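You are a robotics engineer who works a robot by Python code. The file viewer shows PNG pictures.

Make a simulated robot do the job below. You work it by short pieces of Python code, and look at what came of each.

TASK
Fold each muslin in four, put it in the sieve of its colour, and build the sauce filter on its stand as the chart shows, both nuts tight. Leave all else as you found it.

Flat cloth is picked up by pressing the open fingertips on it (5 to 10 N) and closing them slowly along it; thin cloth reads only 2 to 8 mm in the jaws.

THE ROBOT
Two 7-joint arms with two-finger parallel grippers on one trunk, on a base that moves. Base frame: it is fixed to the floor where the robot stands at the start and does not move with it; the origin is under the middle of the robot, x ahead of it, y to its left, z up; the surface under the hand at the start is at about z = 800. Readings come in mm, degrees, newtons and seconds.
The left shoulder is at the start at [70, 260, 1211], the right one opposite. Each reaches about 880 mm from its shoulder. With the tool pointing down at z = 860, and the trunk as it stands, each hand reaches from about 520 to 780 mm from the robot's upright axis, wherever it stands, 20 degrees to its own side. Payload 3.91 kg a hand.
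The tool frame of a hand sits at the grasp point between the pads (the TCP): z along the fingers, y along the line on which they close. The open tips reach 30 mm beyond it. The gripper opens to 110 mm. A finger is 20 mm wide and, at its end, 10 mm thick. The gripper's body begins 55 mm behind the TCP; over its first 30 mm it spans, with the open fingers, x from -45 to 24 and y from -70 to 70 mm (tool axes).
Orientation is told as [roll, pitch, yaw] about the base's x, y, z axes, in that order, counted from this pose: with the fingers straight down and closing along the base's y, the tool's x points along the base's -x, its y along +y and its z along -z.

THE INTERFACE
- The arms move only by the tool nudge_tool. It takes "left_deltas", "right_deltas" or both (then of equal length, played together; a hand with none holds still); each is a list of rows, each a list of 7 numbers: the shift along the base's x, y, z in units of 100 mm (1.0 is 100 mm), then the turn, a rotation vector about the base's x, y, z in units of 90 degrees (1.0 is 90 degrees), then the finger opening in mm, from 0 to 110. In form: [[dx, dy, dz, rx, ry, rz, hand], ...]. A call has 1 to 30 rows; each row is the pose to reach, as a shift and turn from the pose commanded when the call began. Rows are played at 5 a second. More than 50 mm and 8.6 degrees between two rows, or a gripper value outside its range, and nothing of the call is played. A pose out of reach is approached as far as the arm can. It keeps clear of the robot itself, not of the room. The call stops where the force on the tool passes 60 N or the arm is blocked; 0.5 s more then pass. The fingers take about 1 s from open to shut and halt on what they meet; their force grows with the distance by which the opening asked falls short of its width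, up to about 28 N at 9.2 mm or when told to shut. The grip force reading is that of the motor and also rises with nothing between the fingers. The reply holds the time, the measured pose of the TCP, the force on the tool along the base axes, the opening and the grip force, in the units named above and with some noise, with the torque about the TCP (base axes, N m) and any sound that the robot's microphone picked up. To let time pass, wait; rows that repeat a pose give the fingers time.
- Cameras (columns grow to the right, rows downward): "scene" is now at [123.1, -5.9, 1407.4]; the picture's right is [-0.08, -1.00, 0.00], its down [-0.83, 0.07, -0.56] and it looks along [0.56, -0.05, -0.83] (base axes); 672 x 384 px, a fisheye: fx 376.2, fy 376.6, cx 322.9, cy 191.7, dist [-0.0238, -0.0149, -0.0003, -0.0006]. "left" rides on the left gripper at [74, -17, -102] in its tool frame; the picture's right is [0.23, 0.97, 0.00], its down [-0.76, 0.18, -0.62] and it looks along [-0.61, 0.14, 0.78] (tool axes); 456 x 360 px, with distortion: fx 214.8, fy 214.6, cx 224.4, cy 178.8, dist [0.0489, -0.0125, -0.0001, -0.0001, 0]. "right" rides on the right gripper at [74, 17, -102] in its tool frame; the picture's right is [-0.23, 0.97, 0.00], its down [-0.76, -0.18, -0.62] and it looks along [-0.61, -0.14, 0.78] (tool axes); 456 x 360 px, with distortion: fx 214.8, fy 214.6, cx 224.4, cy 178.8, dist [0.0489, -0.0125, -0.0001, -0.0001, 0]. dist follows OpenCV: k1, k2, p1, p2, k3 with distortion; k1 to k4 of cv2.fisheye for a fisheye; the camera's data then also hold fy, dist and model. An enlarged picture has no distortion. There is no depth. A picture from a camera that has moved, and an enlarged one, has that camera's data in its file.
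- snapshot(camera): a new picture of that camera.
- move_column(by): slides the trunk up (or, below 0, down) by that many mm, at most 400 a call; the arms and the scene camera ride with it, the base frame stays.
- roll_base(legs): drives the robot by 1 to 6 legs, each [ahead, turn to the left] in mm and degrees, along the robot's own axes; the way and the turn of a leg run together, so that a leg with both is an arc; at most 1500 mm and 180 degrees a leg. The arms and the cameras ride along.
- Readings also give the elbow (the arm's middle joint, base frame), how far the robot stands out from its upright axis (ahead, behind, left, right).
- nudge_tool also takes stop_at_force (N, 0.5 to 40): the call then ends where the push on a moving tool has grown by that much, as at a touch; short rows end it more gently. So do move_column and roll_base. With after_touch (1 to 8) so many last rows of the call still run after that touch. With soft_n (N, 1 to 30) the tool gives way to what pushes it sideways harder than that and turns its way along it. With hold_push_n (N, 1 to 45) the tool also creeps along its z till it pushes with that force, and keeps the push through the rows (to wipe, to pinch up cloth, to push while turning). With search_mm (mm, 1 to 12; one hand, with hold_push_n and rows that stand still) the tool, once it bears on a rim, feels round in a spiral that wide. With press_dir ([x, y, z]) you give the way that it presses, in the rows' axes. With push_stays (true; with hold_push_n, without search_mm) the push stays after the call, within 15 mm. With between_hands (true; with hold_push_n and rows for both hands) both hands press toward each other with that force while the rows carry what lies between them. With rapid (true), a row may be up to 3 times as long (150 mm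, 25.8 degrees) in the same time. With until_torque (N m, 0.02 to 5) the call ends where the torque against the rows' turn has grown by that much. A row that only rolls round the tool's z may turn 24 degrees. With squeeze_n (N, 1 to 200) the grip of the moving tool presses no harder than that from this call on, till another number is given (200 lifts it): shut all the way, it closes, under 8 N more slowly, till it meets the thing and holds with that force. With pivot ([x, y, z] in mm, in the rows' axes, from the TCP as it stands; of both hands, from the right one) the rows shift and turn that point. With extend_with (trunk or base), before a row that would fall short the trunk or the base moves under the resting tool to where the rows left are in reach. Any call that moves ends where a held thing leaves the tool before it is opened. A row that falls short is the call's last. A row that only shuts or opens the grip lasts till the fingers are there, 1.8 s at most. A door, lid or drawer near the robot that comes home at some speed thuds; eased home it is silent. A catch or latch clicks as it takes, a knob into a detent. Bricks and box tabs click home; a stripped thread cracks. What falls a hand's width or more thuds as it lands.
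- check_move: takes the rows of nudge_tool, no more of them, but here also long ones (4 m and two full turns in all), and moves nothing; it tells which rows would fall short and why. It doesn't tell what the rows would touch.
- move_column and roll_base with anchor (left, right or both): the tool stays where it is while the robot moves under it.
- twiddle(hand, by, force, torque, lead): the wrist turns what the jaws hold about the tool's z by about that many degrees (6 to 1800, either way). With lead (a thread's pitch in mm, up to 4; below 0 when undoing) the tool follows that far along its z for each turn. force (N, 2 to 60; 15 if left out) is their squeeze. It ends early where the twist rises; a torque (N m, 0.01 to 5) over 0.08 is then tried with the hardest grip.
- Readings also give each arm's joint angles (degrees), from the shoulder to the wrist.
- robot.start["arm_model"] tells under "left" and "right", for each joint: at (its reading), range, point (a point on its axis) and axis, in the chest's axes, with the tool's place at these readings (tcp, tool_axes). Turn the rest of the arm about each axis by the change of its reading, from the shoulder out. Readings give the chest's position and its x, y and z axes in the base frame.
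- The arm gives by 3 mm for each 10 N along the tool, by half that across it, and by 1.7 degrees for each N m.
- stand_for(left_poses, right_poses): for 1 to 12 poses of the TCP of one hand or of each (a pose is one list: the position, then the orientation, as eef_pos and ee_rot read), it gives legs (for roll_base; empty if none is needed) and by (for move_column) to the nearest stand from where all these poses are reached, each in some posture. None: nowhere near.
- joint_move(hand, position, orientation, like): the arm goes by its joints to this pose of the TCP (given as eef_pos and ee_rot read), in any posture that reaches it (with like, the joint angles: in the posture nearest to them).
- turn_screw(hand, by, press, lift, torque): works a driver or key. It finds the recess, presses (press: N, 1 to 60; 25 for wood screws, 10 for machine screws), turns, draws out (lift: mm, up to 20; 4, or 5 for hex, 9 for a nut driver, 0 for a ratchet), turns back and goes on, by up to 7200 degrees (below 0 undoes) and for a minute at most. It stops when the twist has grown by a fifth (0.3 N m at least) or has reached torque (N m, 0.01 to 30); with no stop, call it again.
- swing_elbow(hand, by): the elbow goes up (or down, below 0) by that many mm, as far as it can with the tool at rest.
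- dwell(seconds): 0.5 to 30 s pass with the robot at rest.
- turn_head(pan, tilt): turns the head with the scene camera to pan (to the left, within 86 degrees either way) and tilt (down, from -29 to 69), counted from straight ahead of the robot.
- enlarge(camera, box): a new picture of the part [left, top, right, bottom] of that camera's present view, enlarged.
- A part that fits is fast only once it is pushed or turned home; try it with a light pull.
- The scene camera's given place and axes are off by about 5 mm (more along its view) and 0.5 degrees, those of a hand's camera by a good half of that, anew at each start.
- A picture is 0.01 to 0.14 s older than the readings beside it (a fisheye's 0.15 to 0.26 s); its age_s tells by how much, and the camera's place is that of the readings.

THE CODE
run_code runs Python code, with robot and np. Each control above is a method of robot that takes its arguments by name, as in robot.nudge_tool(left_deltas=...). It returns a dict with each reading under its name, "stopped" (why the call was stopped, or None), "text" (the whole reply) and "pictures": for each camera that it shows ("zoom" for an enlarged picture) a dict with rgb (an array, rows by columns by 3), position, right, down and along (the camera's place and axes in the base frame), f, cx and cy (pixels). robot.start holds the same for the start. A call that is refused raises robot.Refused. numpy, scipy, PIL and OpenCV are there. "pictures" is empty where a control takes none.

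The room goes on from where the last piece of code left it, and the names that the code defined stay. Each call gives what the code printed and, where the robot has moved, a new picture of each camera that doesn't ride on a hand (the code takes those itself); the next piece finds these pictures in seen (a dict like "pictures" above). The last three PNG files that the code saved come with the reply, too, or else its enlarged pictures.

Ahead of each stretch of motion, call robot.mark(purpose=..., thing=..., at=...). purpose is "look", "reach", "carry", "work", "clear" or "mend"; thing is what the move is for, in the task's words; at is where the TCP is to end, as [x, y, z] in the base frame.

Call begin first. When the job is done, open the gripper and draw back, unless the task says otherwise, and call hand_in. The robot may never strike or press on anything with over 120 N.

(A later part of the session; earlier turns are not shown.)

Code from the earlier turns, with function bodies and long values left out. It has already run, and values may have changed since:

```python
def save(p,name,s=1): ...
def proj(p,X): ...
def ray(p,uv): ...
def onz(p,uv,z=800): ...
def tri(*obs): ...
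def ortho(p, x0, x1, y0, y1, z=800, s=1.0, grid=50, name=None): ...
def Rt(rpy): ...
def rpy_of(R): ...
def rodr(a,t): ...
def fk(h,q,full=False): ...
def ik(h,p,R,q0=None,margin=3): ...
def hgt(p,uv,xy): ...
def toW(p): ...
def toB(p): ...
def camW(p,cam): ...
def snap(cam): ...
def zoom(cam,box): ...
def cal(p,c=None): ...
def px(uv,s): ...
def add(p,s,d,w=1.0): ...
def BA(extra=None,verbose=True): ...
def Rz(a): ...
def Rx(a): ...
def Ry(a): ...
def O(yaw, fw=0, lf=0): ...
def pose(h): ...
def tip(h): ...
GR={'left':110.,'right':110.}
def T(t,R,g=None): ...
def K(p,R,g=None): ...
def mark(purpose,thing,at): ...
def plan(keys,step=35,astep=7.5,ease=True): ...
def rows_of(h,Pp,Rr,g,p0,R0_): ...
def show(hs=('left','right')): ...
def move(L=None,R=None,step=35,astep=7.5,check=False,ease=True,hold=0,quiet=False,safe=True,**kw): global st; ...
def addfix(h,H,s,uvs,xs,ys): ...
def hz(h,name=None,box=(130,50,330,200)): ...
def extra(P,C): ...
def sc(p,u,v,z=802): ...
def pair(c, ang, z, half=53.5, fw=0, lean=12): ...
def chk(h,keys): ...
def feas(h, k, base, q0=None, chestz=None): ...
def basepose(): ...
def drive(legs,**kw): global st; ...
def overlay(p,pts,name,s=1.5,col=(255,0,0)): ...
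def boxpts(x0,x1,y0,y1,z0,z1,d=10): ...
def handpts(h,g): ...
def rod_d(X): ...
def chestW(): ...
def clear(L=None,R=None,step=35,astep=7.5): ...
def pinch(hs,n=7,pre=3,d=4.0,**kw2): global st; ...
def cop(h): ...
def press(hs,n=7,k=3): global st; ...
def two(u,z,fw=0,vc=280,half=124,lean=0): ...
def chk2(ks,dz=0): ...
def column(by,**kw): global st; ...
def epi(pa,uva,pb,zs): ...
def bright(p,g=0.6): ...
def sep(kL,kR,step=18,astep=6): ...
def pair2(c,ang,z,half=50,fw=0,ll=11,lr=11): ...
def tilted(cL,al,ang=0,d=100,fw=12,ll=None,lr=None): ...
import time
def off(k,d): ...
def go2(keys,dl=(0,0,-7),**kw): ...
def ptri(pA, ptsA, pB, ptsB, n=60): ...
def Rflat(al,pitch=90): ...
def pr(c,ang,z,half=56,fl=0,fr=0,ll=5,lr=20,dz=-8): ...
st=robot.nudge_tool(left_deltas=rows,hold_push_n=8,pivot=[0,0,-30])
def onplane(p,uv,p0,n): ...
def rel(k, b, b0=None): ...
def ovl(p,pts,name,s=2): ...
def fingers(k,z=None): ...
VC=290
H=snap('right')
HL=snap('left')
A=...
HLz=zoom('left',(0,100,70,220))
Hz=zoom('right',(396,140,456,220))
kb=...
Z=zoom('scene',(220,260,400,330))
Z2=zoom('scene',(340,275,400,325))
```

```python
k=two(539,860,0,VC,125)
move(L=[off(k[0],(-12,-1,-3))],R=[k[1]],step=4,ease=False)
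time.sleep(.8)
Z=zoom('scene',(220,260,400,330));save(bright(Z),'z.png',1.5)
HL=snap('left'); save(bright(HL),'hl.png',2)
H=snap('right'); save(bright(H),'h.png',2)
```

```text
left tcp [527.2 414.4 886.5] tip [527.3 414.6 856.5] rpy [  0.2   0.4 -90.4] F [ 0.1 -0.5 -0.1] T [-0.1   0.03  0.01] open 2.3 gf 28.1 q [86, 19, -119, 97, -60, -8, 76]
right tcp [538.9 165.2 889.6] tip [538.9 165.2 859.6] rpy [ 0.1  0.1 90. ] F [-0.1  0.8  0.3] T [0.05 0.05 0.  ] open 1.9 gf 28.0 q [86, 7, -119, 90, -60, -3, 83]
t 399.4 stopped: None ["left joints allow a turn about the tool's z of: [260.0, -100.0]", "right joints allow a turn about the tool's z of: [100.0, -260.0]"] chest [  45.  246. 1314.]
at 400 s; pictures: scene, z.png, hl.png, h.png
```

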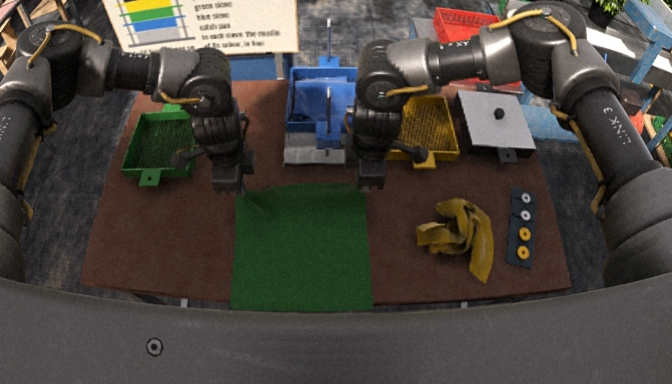

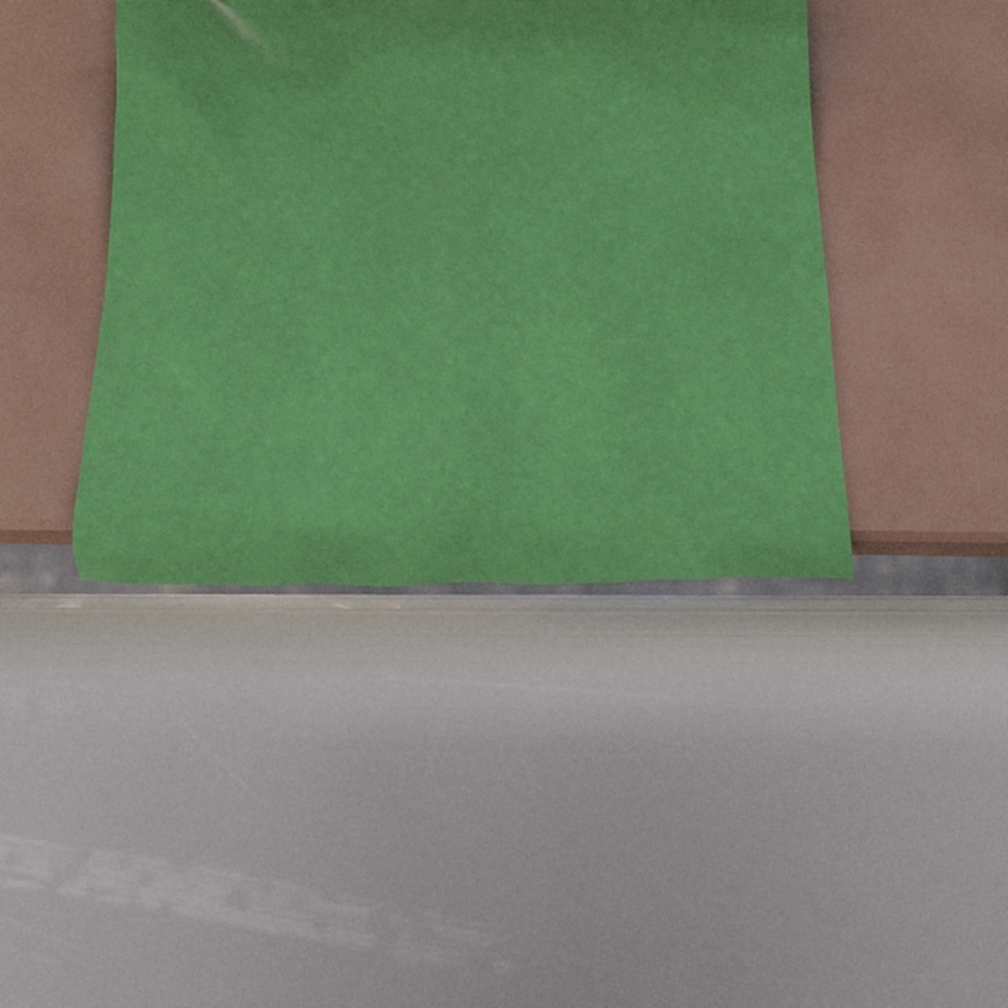

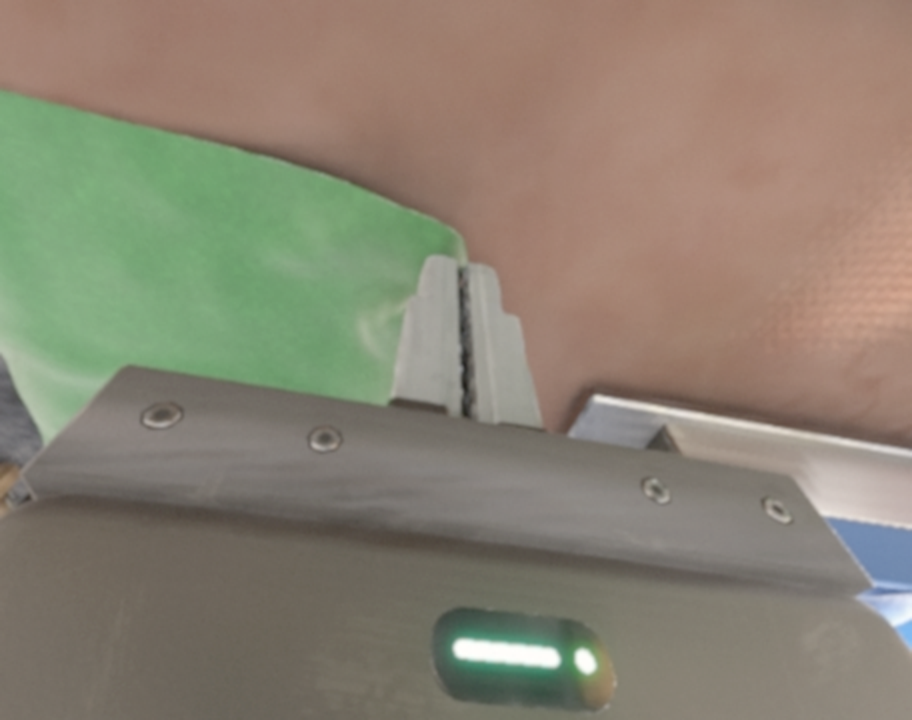

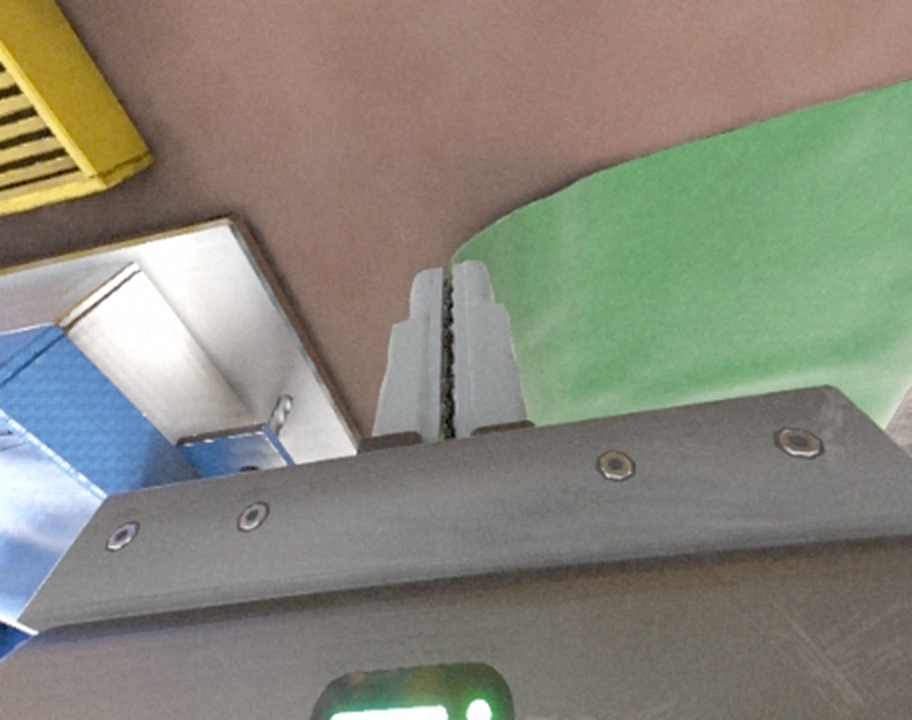

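```python
for z in (801,792): print(z,[onz(cal(Z),px(q,1.5),z).round(1) for q in [(853,579),(80,577)]])
print([onz(cal(Z),px(q,1.5),801).round(1) for q in [(849,531),(74,530),(900,542),(820,200),(112,200)]])
```

```text
801 [array([304. , 149.5, 801. ]), array([301.7, 420. , 801. ])]
792 [array([305.9, 148.3, 792. ]), array([303.6, 422.2, 792. ])]
[array([320.5, 149.9, 801. ]), array([317.8, 424.3, 801. ]), array([316.8, 132.1, 801. ]), array([446.1, 153.8, 801. ]), array([443. , 427.2, 801. ])]
at 400 s; pictures: none, as the robot has not moved
```

```python
ks=[two(502,890,0,289,125),two(447,908,2,286,125),two(388,890,4,283,125),two(347,852,9,281.5,125),two(323,813,14,281.5,125)]
dl=[(-8,0,-5),(-3,0,-8),(3,0,-8),(8,0,-5),(11,0,-1)]
mark('work','green muslin: first fold',[316,281,842])
move(L=[off(k[0],d) for k,d in zip(ks,dl)],R=[k[1] for k in ks],step=[20,22,20,16,12])
time.sleep(.5)
H=snap('right'); save(bright(H),'h.png',2)
HL=snap('left'); save(bright(HL),'hl.png',2)
Z=zoom('scene',(220,200,410,340));save(bright(Z),'z.png',1.4)
```

```text
left tcp [326.8 405.9 840.7] tip [334.  405.7 811.6] rpy [ 13.9  -0.3 -89.9] F [ 0.  -0.4  0.4] T [-0.08  0.01 -0.02] open 2.3 gf 28.2 q [74, 2, -137, 131, -73, -54, 133]
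right tcp [315.6 156.  841.9] tip [322.9 156.2 812.8] rpy [-14.1  -0.5  89.9] F [-0.1  0.9  0.9] T [0.04 0.04 0.  ] open 1.9 gf 27.9 q [75, -12, -138, 127, -75, -47, 146]
t 403.4 stopped: None ["left joints allow a turn about the tool's z of: [300.0, -40.0]", "right joints allow a turn about the tool's z of: [20.0, -320.0]"] chest [  45.  246. 1312.]
at 403 s; pictures: scene, h.png, hl.png, z.png
```

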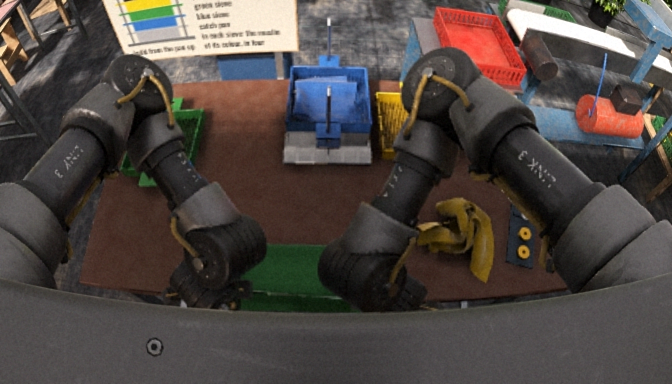

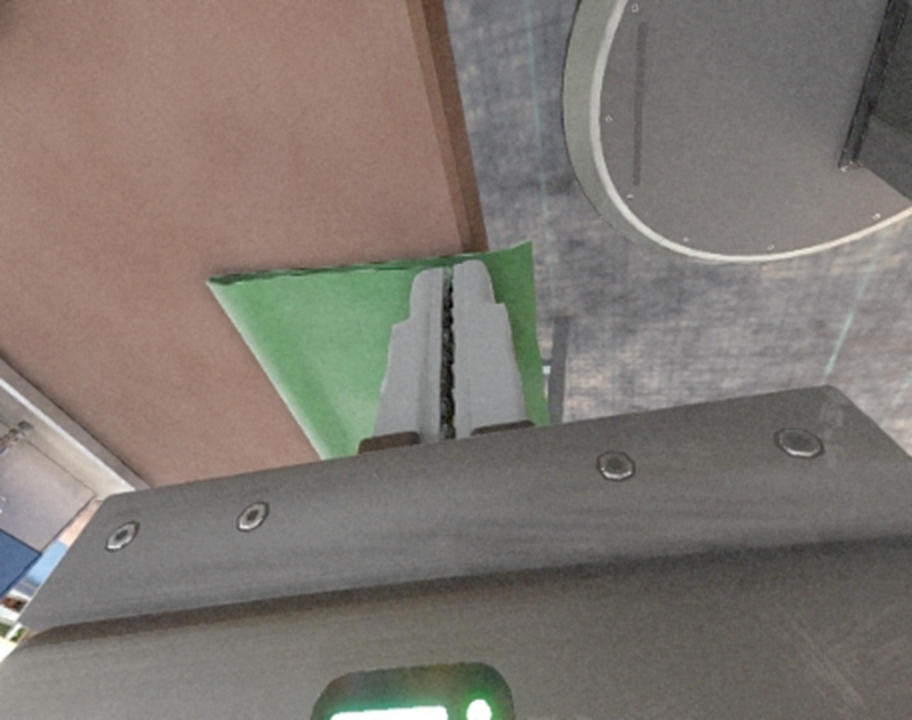

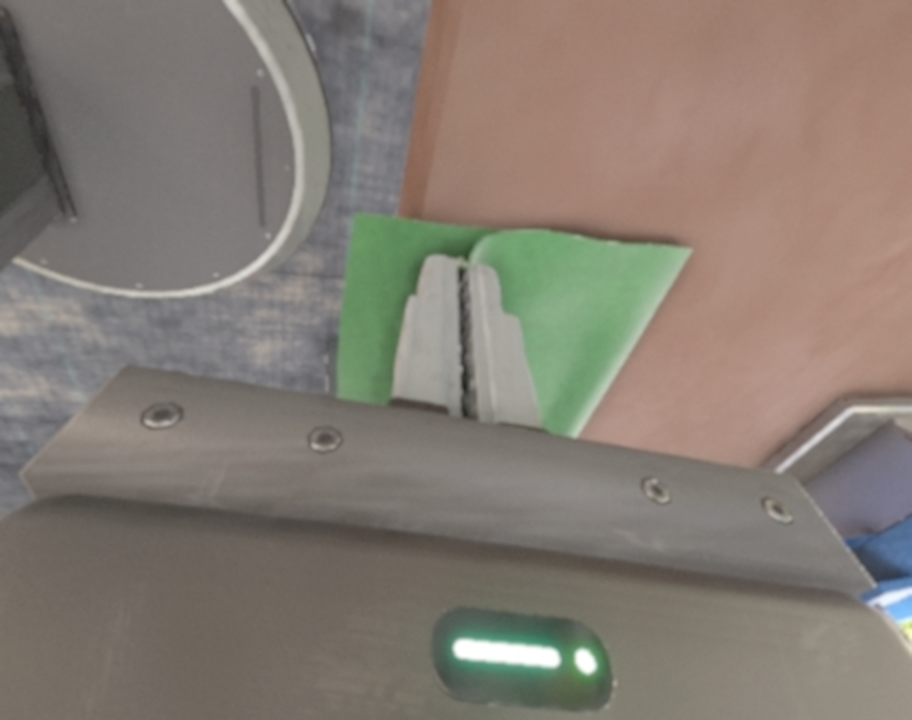

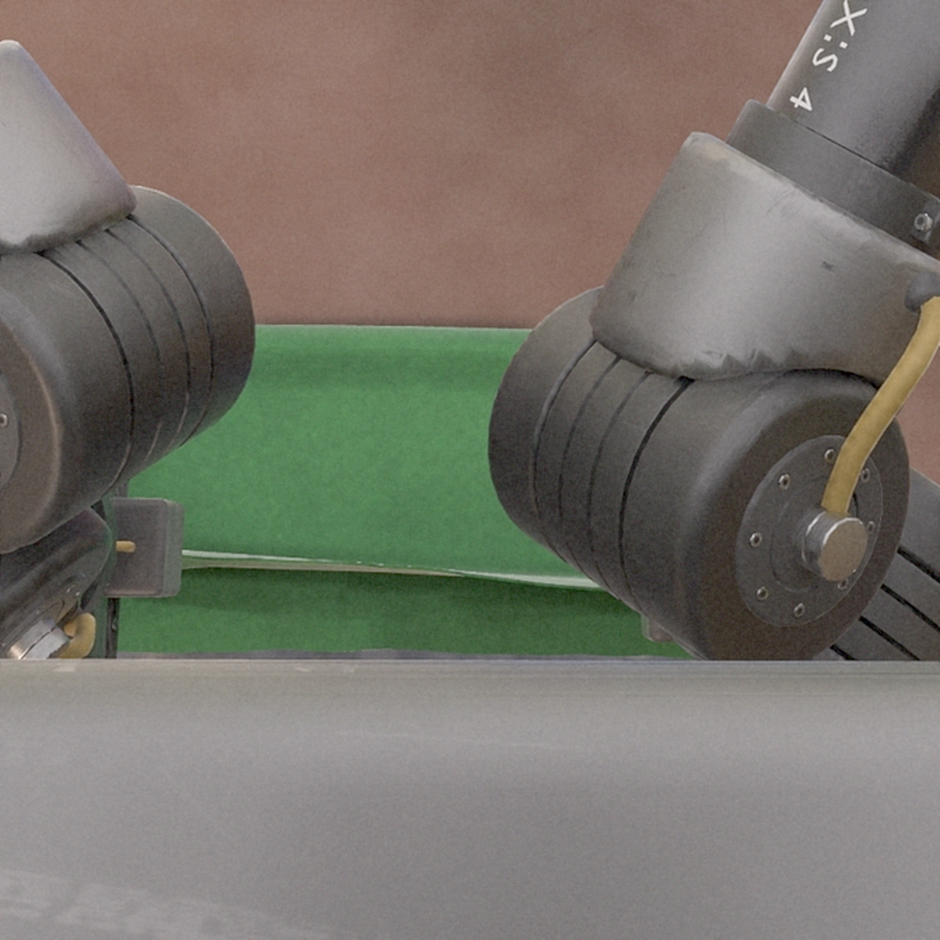

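```python
print('R corner',tri((cal(H),px((530,241),2)),(cal(Z2),px((469,530),1.3))) ,onz(cal(H),px((530,241),2),800).round(1),onz(cal(H),px((530,241),2),794).round(1),'fold',onz(cal(H),px((207,281),2),808).round(1),'L',onz(cal(HL),px((355,214),2),798).round(1),onz(cal(HL),px((692,249),2),808).round(1))
relL=[T([331,406,811],O(-90,14),14),T([308,406,811],O(-90,14),18),T([300,402,850],O(-95,11),24)]
relR=[T([321,156,811],O(90,14),14),T([302,156,811],O(90,14),18),T([296,150,850],O(80,9,8),24)]
kL=[T([370,300,895],O(-135,5,0),32),T([420,190,880],O(-170,0,3),36),T([424,167,858],O(-180,0,6),36)]
kR=[T([290,122,865],O(35,0,35),30),T([282,117,832],Rz(-10)@O(0,0,68),32),T([284,124,806],Rflat(60,88),32)]
print(move(L=relL+kL+[T([424,167,802],O(-180,0,6),36)],R=relR+kR+[T([308,172,808],Rflat(60,88),32)],check=True))
```

```text
R corner (array([300.7, 147.6, 801.6]), [2.6, 2.6]) [298.3 147.9 800. ] [299.2 150.7 794. ] fold [428.6 146.6 808. ] L [299.3 420.5 798. ] [428.4 428.1 808. ]
24 rows: every row is in reach
True
at 403 s; pictures: scene
```

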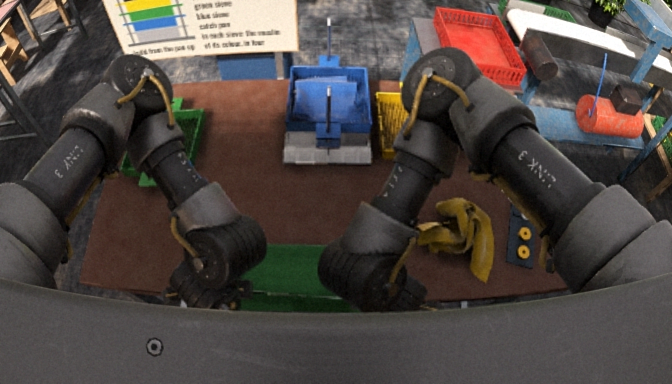

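```python
relL=[T([330,406,811],O(-90,14),0),T([328,406,811],O(-90,14),14),T([306,406,811],O(-90,14),18),T([298,402,850],O(-95,11),24)]
relR=[T([319,156,811],O(90,14),0),T([318,156,811],O(90,14),14),T([299,156,811],O(90,14),18),T([294,150,850],O(80,9,8),24)]
mark('clear','green muslin: let go of the first fold',[290,277,880])
move(L=relL,R=relR,step=[5,2,7,22],quiet=True,ease=False)
H0=snap('right'); save(bright(H0),'h0.png',2)
HL=snap('left'); save(bright(HL),'hl0.png',2)
```

```text
at 406 s; pictures: scene, h0.png, hl0.png
```

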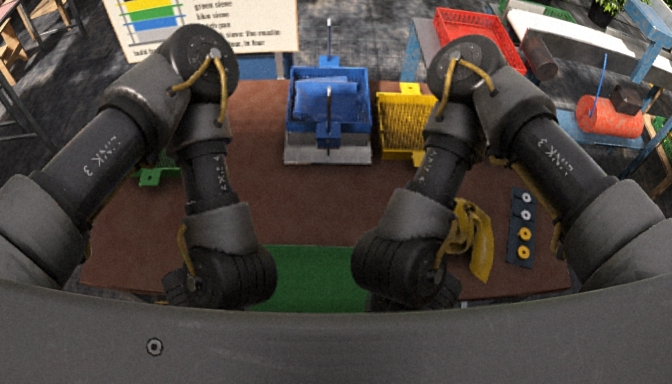

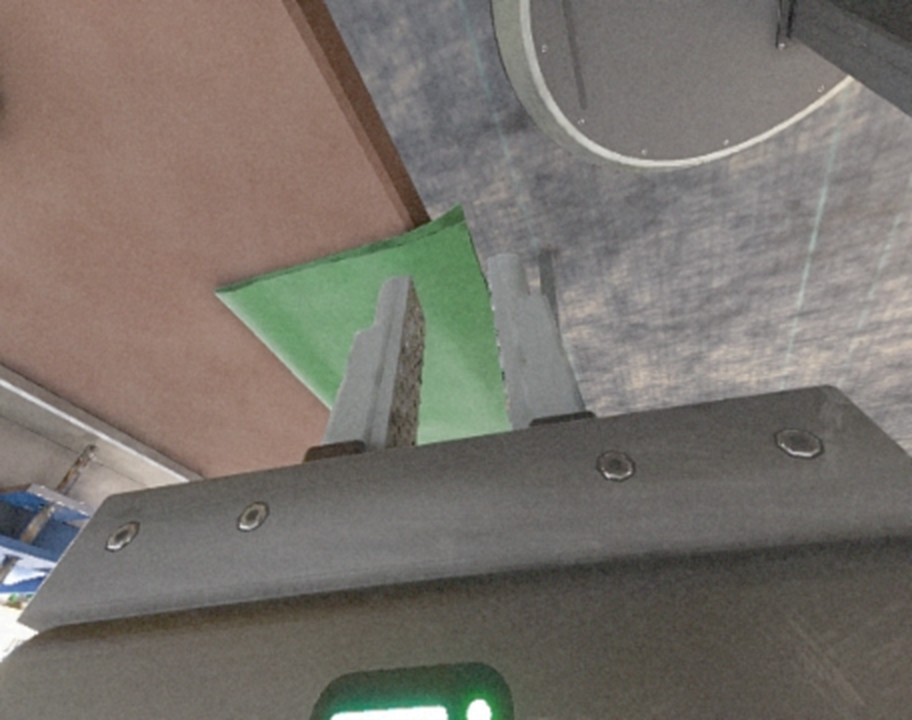

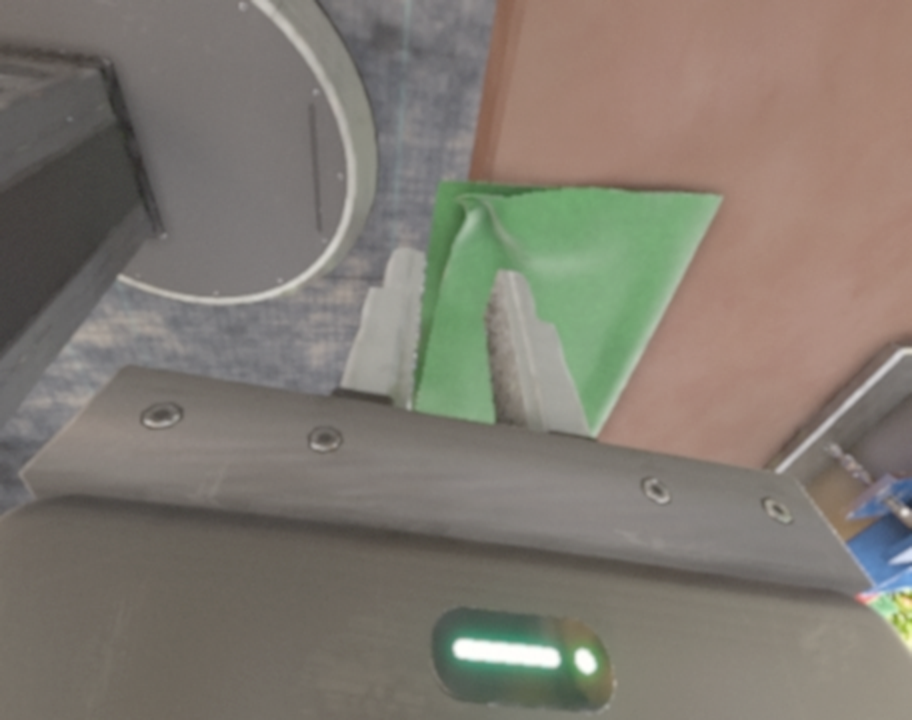

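```python
kL=[T([365,300,895],O(-135,5,0),32),T([412,190,880],O(-170,0,3),36),T([417,166,850],O(-180,0,6),36)]
kR=[T([290,122,865],O(35,0,35),30),T([282,117,832],Rz(-10)@O(0,0,68),32),T([284,124,806],Rflat(60,88),32)]
mark('reach','green muslin: right end of the strip',[292,145,806])
move(L=kL,R=kR)
time.sleep(.4)
HL=snap('left'); save(bright(HL),'hl.png',2)
Hz=zoom('right',(150,60,300,180)); save(bright(Hz),'hz.png',2)
Z=zoom('scene',(325,220,425,320));save(bright(Z),'z.png',1.4)
```

```text
left tcp [416.8 164.4 879.8] tip [417.  167.7 850. ] rpy [  -6.2    0.3 -179.9] F [0.2 0.3 0.1] T [-0.05  0.02 -0.01] open 36.3 gf 0.0 q [83, -23, -120, 83, -68, -1, 16]
right tcp [270.   98.9 807.4] tip [285.  124.8 806.5] rpy [ 88.2   0.  -30.1] F [0.3 3.2 1.7] T [-0.21  0.12 -0.19] open 33.0 gf 0.1 q [5, 46, -97, 95, 43, 31, 117]
t 411.6 stopped: None ["left joints allow a turn about the tool's z of: [190.0, -160.0]", "right joints allow a turn about the tool's z of: [60.0, -300.0]"] chest [  45.  246. 1312.]
at 412 s; pictures: scene, hl.png, hz.png, z.png
```

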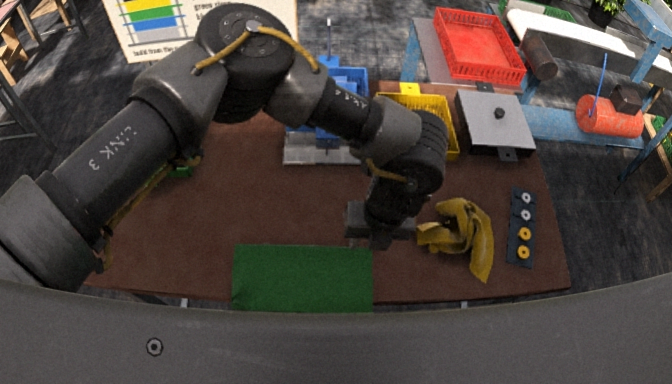

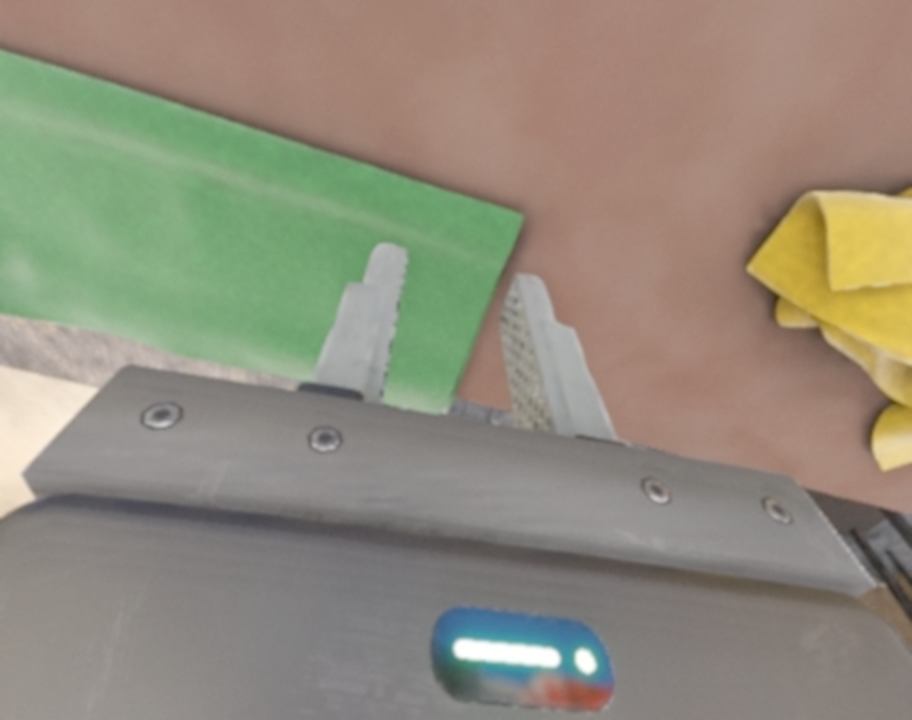

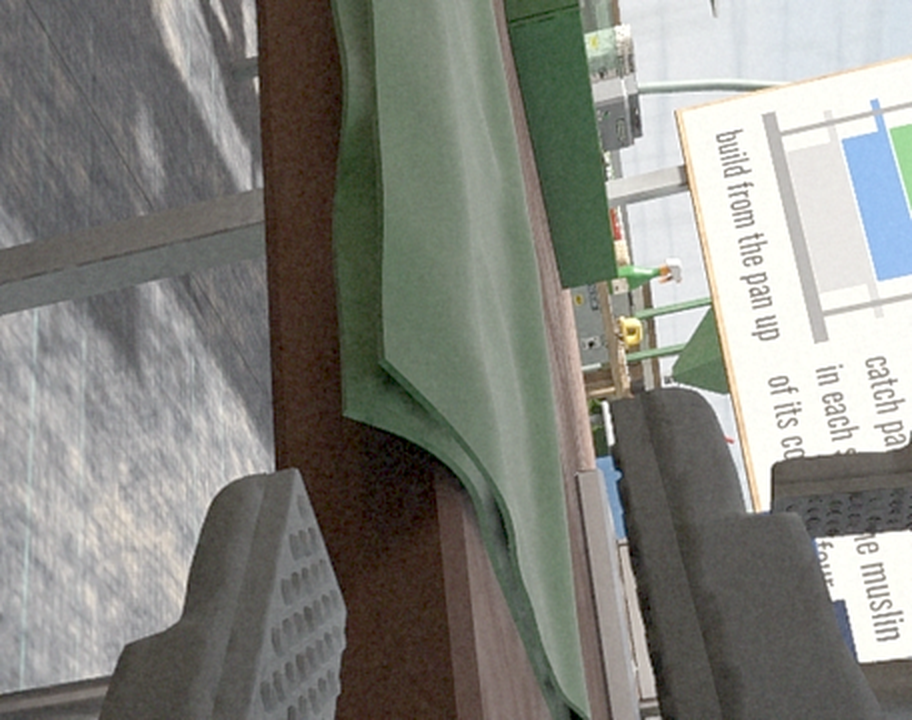

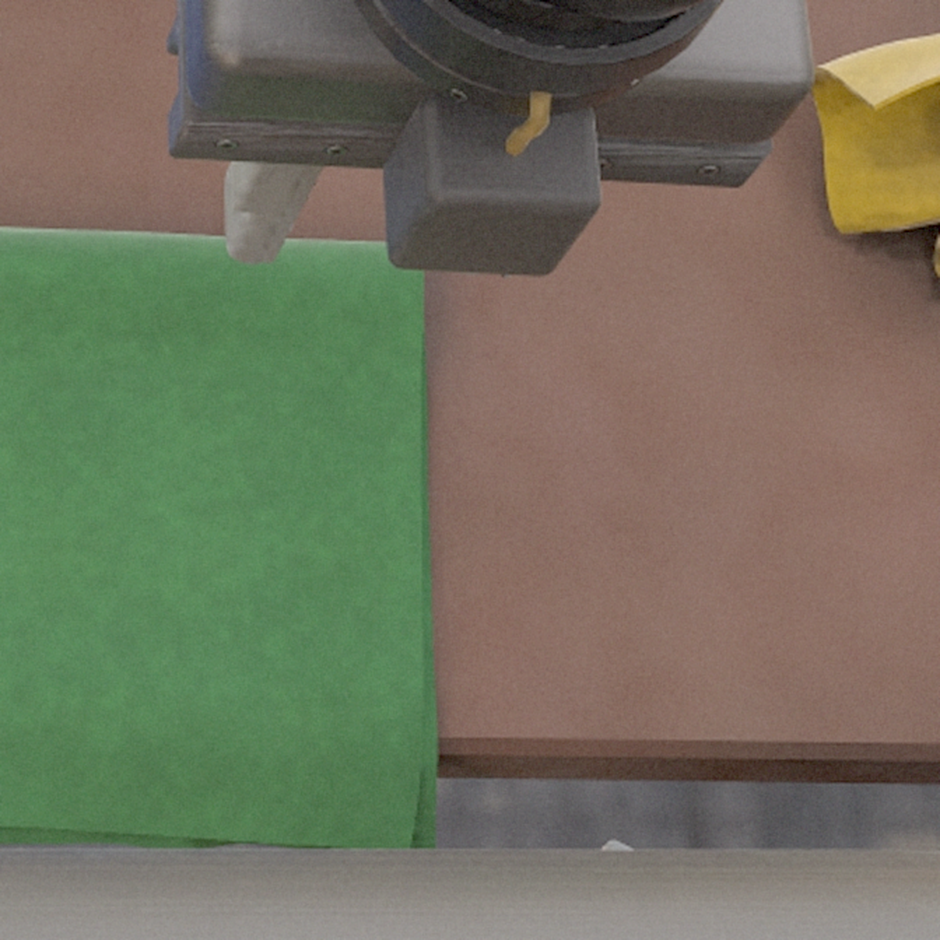

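```python
print('bottom',tri((cal(Hz),px((345,413),2)),(cal(H0),px((461,205),2))))
print('top',tri((cal(Hz),px((383,363),2)),(cal(H0),px((465,221),2))))
print('fold end',tri((cal(HL),px((524,215),2)),(cal(H0),px((216,291),2))),[onz(cal(HL),px(q,2),803).round(1) for q in [(500,275),(475,345),(450,410)]],[onz(cal(HL),px(q,2),808).round(1) for q in [(400,172),(300,142)]])
```

```text
bottom (array([297.7, 149.8, 790.2]), [0.6, 0.6])
top (array([296.9, 155. , 795.8]), [0.0, 0.0])
fold end (array([430.5, 146.1, 802.3]), [0.6, 0.6]) [array([402.1, 147. , 803. ]), array([360.4, 147.4, 803. ]), array([310.4, 148.9, 803. ])] [array([435.6, 198.8, 808. ]), array([435.9, 238.6, 808. ])]
at 412 s; pictures: none, as the robot has not moved
```

```python
mark('reach','green muslin: both open corners',[291,150,801])
move(R=[T([289,140,800],Rflat(60,89),32),T([306,175,801],Rflat(60,89),32)],L=[T([418.5,163,830],O(-180,0,5.5),36),T([419,162.5,810],O(-180,0,5.5),36)],step=[14,12],quiet=True)
time.sleep(.3)
Hz=zoom('right',(170,80,300,190)); save(bright(Hz),'hz.png',2)
HLz=zoom('left',(170,90,300,190)); save(bright(HLz),'hl.png',2)
show()
```

```text
left tcp [419.3 159.3 839.8] tip [419.2 162.2 809.9] rpy [  -5.7   -0.2 -179.9] F [ 0.2  0.4 -0.2] T [-0.04  0.02 -0.01] open 36.3 gf 0.1 q [75, -22, -118, 74, -70, -7, 8]
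right tcp [290.4 149.3 801.6] tip [305.5 175.3 801.1] rpy [ 89.   -0.1 -30.1] F [0.8 2.9 1.5] T [-0.18  0.11 -0.11] open 33.0 gf 0.2 q [7, 40, -96, 93, 41, 27, 116]
t 413.4 stopped: None ["left joints allow a turn about the tool's z of: [180.0, -170.0]", "right joints allow a turn about the tool's z of: [60.0, -300.0]"] chest [  45.  245. 1312.]
at 413 s; pictures: scene, hz.png, hl.png
```

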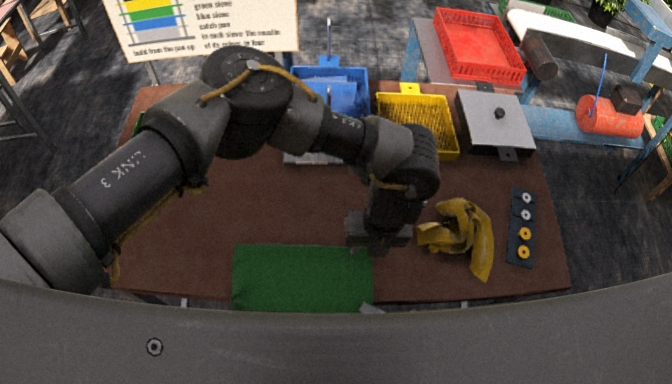

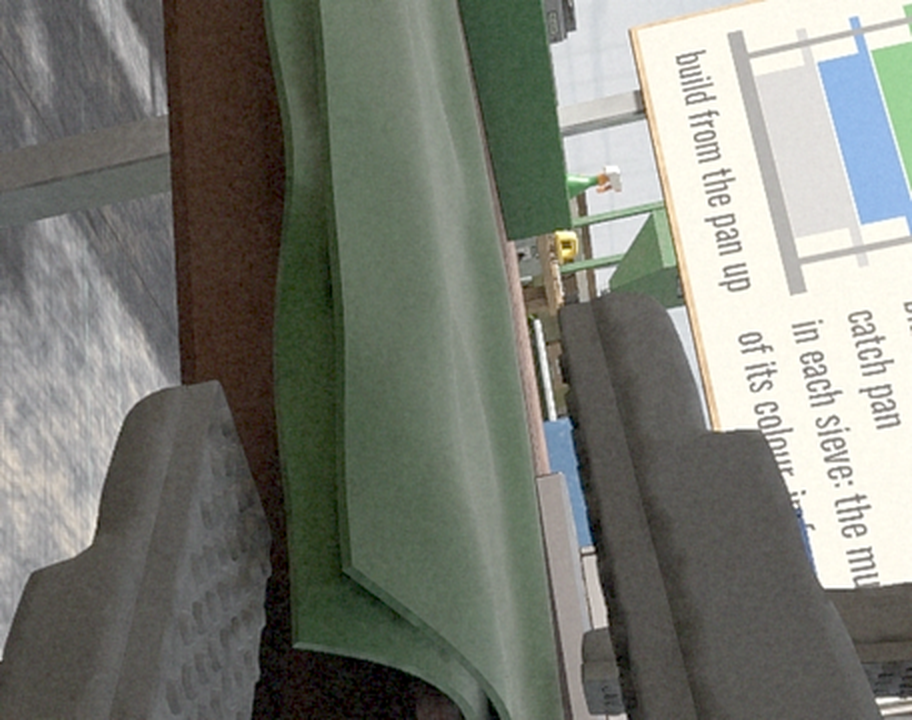

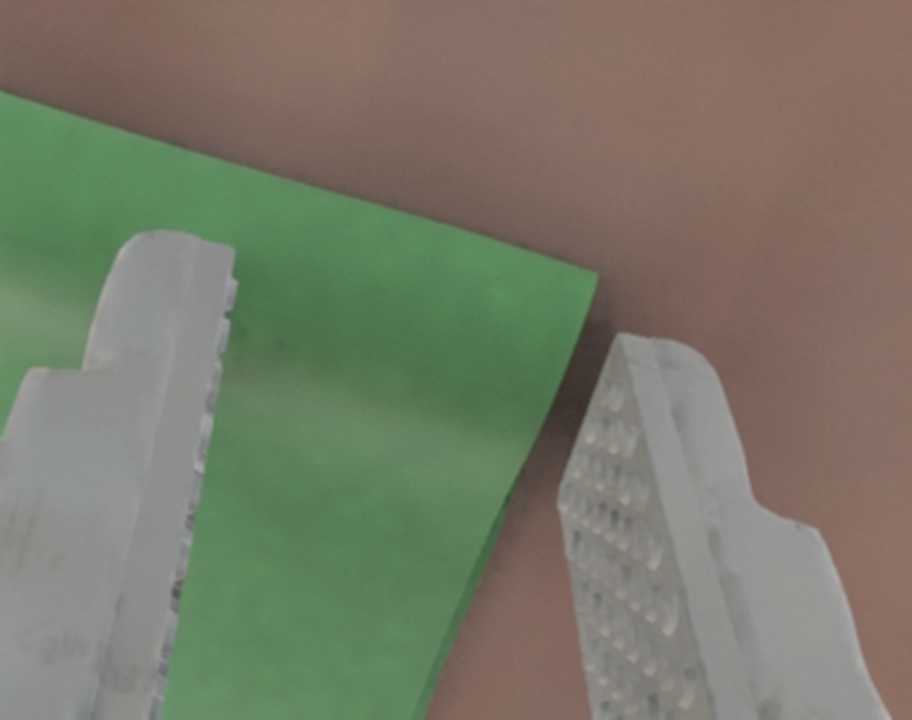

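```python
move(R=[K(*pose('right'),0)],ease=False,quiet=True);show(['right'])
mark('reach','green muslin: pinch the fold end',[419,159,832])
print(toW(st['left_torque']))
press(['left'],8,5)
```

```text
right tcp [290.6 149.2 801.8] tip [305.7 175.1 801.3] rpy [ 89.   -0.1 -30.1] F [0.8 3.  2.1] T [-0.17  0.09 -0.12] open 2.7 gf 27.8 q [7, 40, -96, 93, 41, 27, 116]
t 414.1 stopped: None ["right joints allow a turn about the tool's z of: [60.0, -300.0]"] chest [  45.  245. 1312.]
[-0.07597235  0.00531063 -0.01      ]
left tcp [419.8 159.8 832.3] tip [419.7 162.6 802.4] rpy [  -5.3   -0.1 -180. ] F [ 0.6  0.7 10.7] T [-0.35  0.    0.02] open 36.1 gf 0.0 q [74, -22, -119, 73, -69, -7, 7]
t 415.3 stopped: None ["left joints allow a turn about the tool's z of: [180.0, -170.0]"] chest [  44.  246. 1312.]
left Fz 10.7 cop along closing axis 37.5 across -2.0 y axis [-0.   -1.   -0.09]
at 415 s; pictures: scene
```

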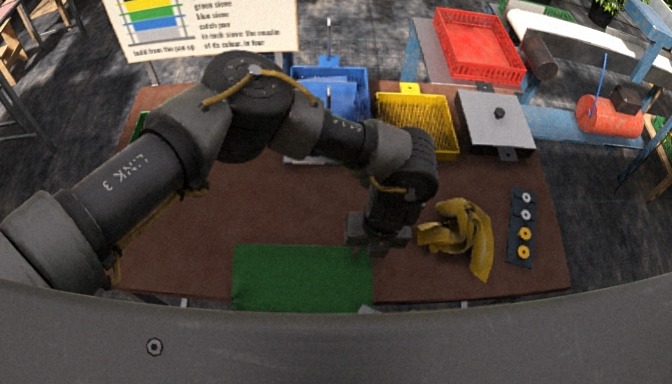

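```python
rv=toB(np.array([-2.2,0,0]))/90
gs=[36,36,36,32,28,24,20,16,12,8,0]
rows=[[0,0,0,*[float(x) for x in rv*(0.5 if i==0 else 1)],float(g)] for i,g in enumerate(gs)]
st=robot.nudge_tool(left_deltas=rows,hold_push_n=8,pivot=[0,0,-30]);GR['left']=0.
show(['left'])
time.sleep(.3)
HLz=zoom('left',(170,90,300,190)); save(bright(HLz),'hl.png',2)
Z=zoom('scene',(325,220,425,320));save(bright(Z),'z.png',1.4)
```

```text
left tcp [418.8 161.3 831.2] tip [418.9 163.3 801.3] rpy [  -3.7    0.1 -180. ] F [0.5 0.9 8. ] T [ 0.03  0.   -0.02] open 5.9 gf 27.8 q [74, -20, -118, 75, -68, -9, 7]
t 419.1 stopped: None ["left joints allow a turn about the tool's z of: [180.0, -170.0]"] chest [  44.  246. 1312.]
at 419 s; pictures: scene, hl.png, z.png
```

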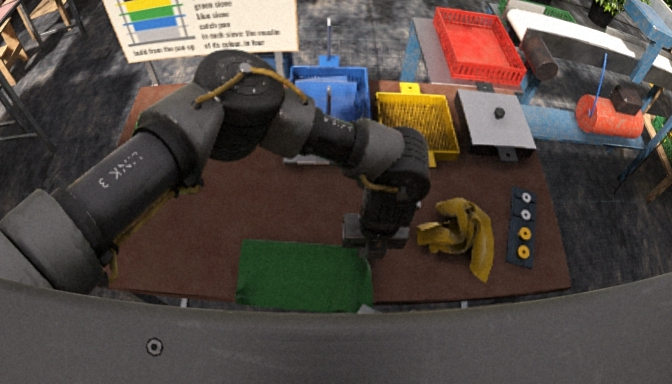

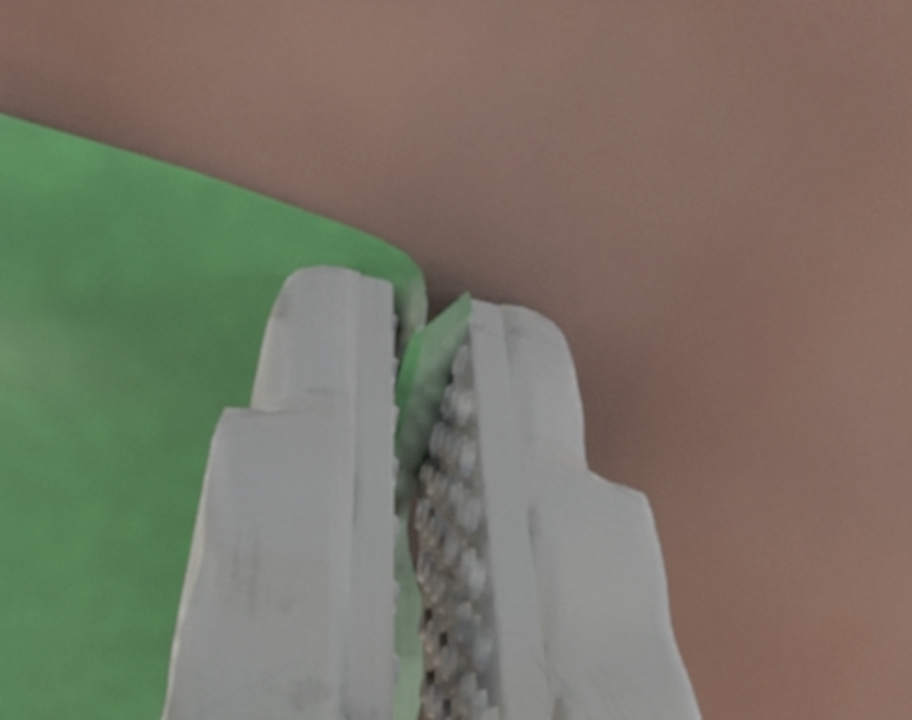

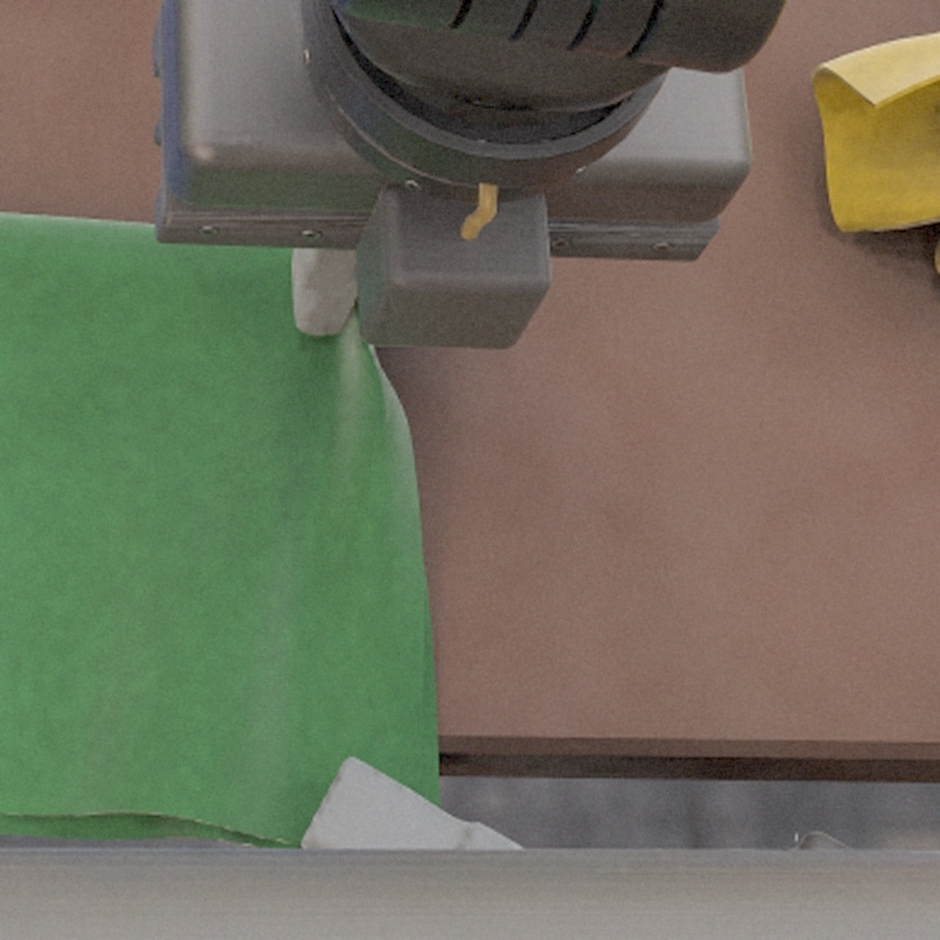

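```python
lift=[pr([363,180],-90,845,55.5,-5,-80,2,30,-4),pr([395,212],-74,910,55.5,-8,-62,4,28),pr([435,245],-55,985,55.5,-8,-42,5,25,-10),pr([480,275],-40,1060,55.5,-4,-20,5,22,-10),pr([515,290],-31,1118,55.5,0,0,dz=-10)]
mark('carry','green muslin: lift the strip',[515,290,1145])
sep([k[0] for k in lift],[k[1] for k in lift],26,7)
move(L=[k[0] for k in lift],R=[k[1] for k in lift],step=[14,26,26,26,24],astep=7)
time.sleep(1.5)
H=snap('right'); save(bright(H),'h.png',2)
HL=snap('left'); save(bright(HL),'hl.png',2)
Z=zoom('scene',(200,70,360,260));save(bright(Z),'z.png',1.4)
```

```text
[114, 112, 111, 111, 111, 111, 111, 111, 111, 111, 111, 111, 111, 111, 111, 111, 111, 111]
left tcp [ 545.3  340.1 1135.2] tip [ 543.9  337.7 1105.3] rpy [   0.2   -5.4 -121. ] F [ 0.2 -0.2  0.3] T [-0.02  0.07 -0.05] open 5.2 gf 27.9 q [113, 15, -109, 102, -68, 22, 56]
right tcp [ 481.8  233.3 1146.3] tip [ 487.2  241.9 1118.1] rpy [ -0.3 -19.7  58.7] F [0.5 0.5 0.4] T [-0.03  0.08  0.  ] open 2.7 gf 27.9 q [113, 13, -101, 123, -61, 0, 143]
t 423.8 stopped: None ["left joints allow a turn about the tool's z of: [240.0, -120.0]", "right joints allow a turn about the tool's z of: [30.0, -310.0]"] chest [  45.  245. 1313.]
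at 425 s; pictures: scene, h.png, hl.png, z.png
```

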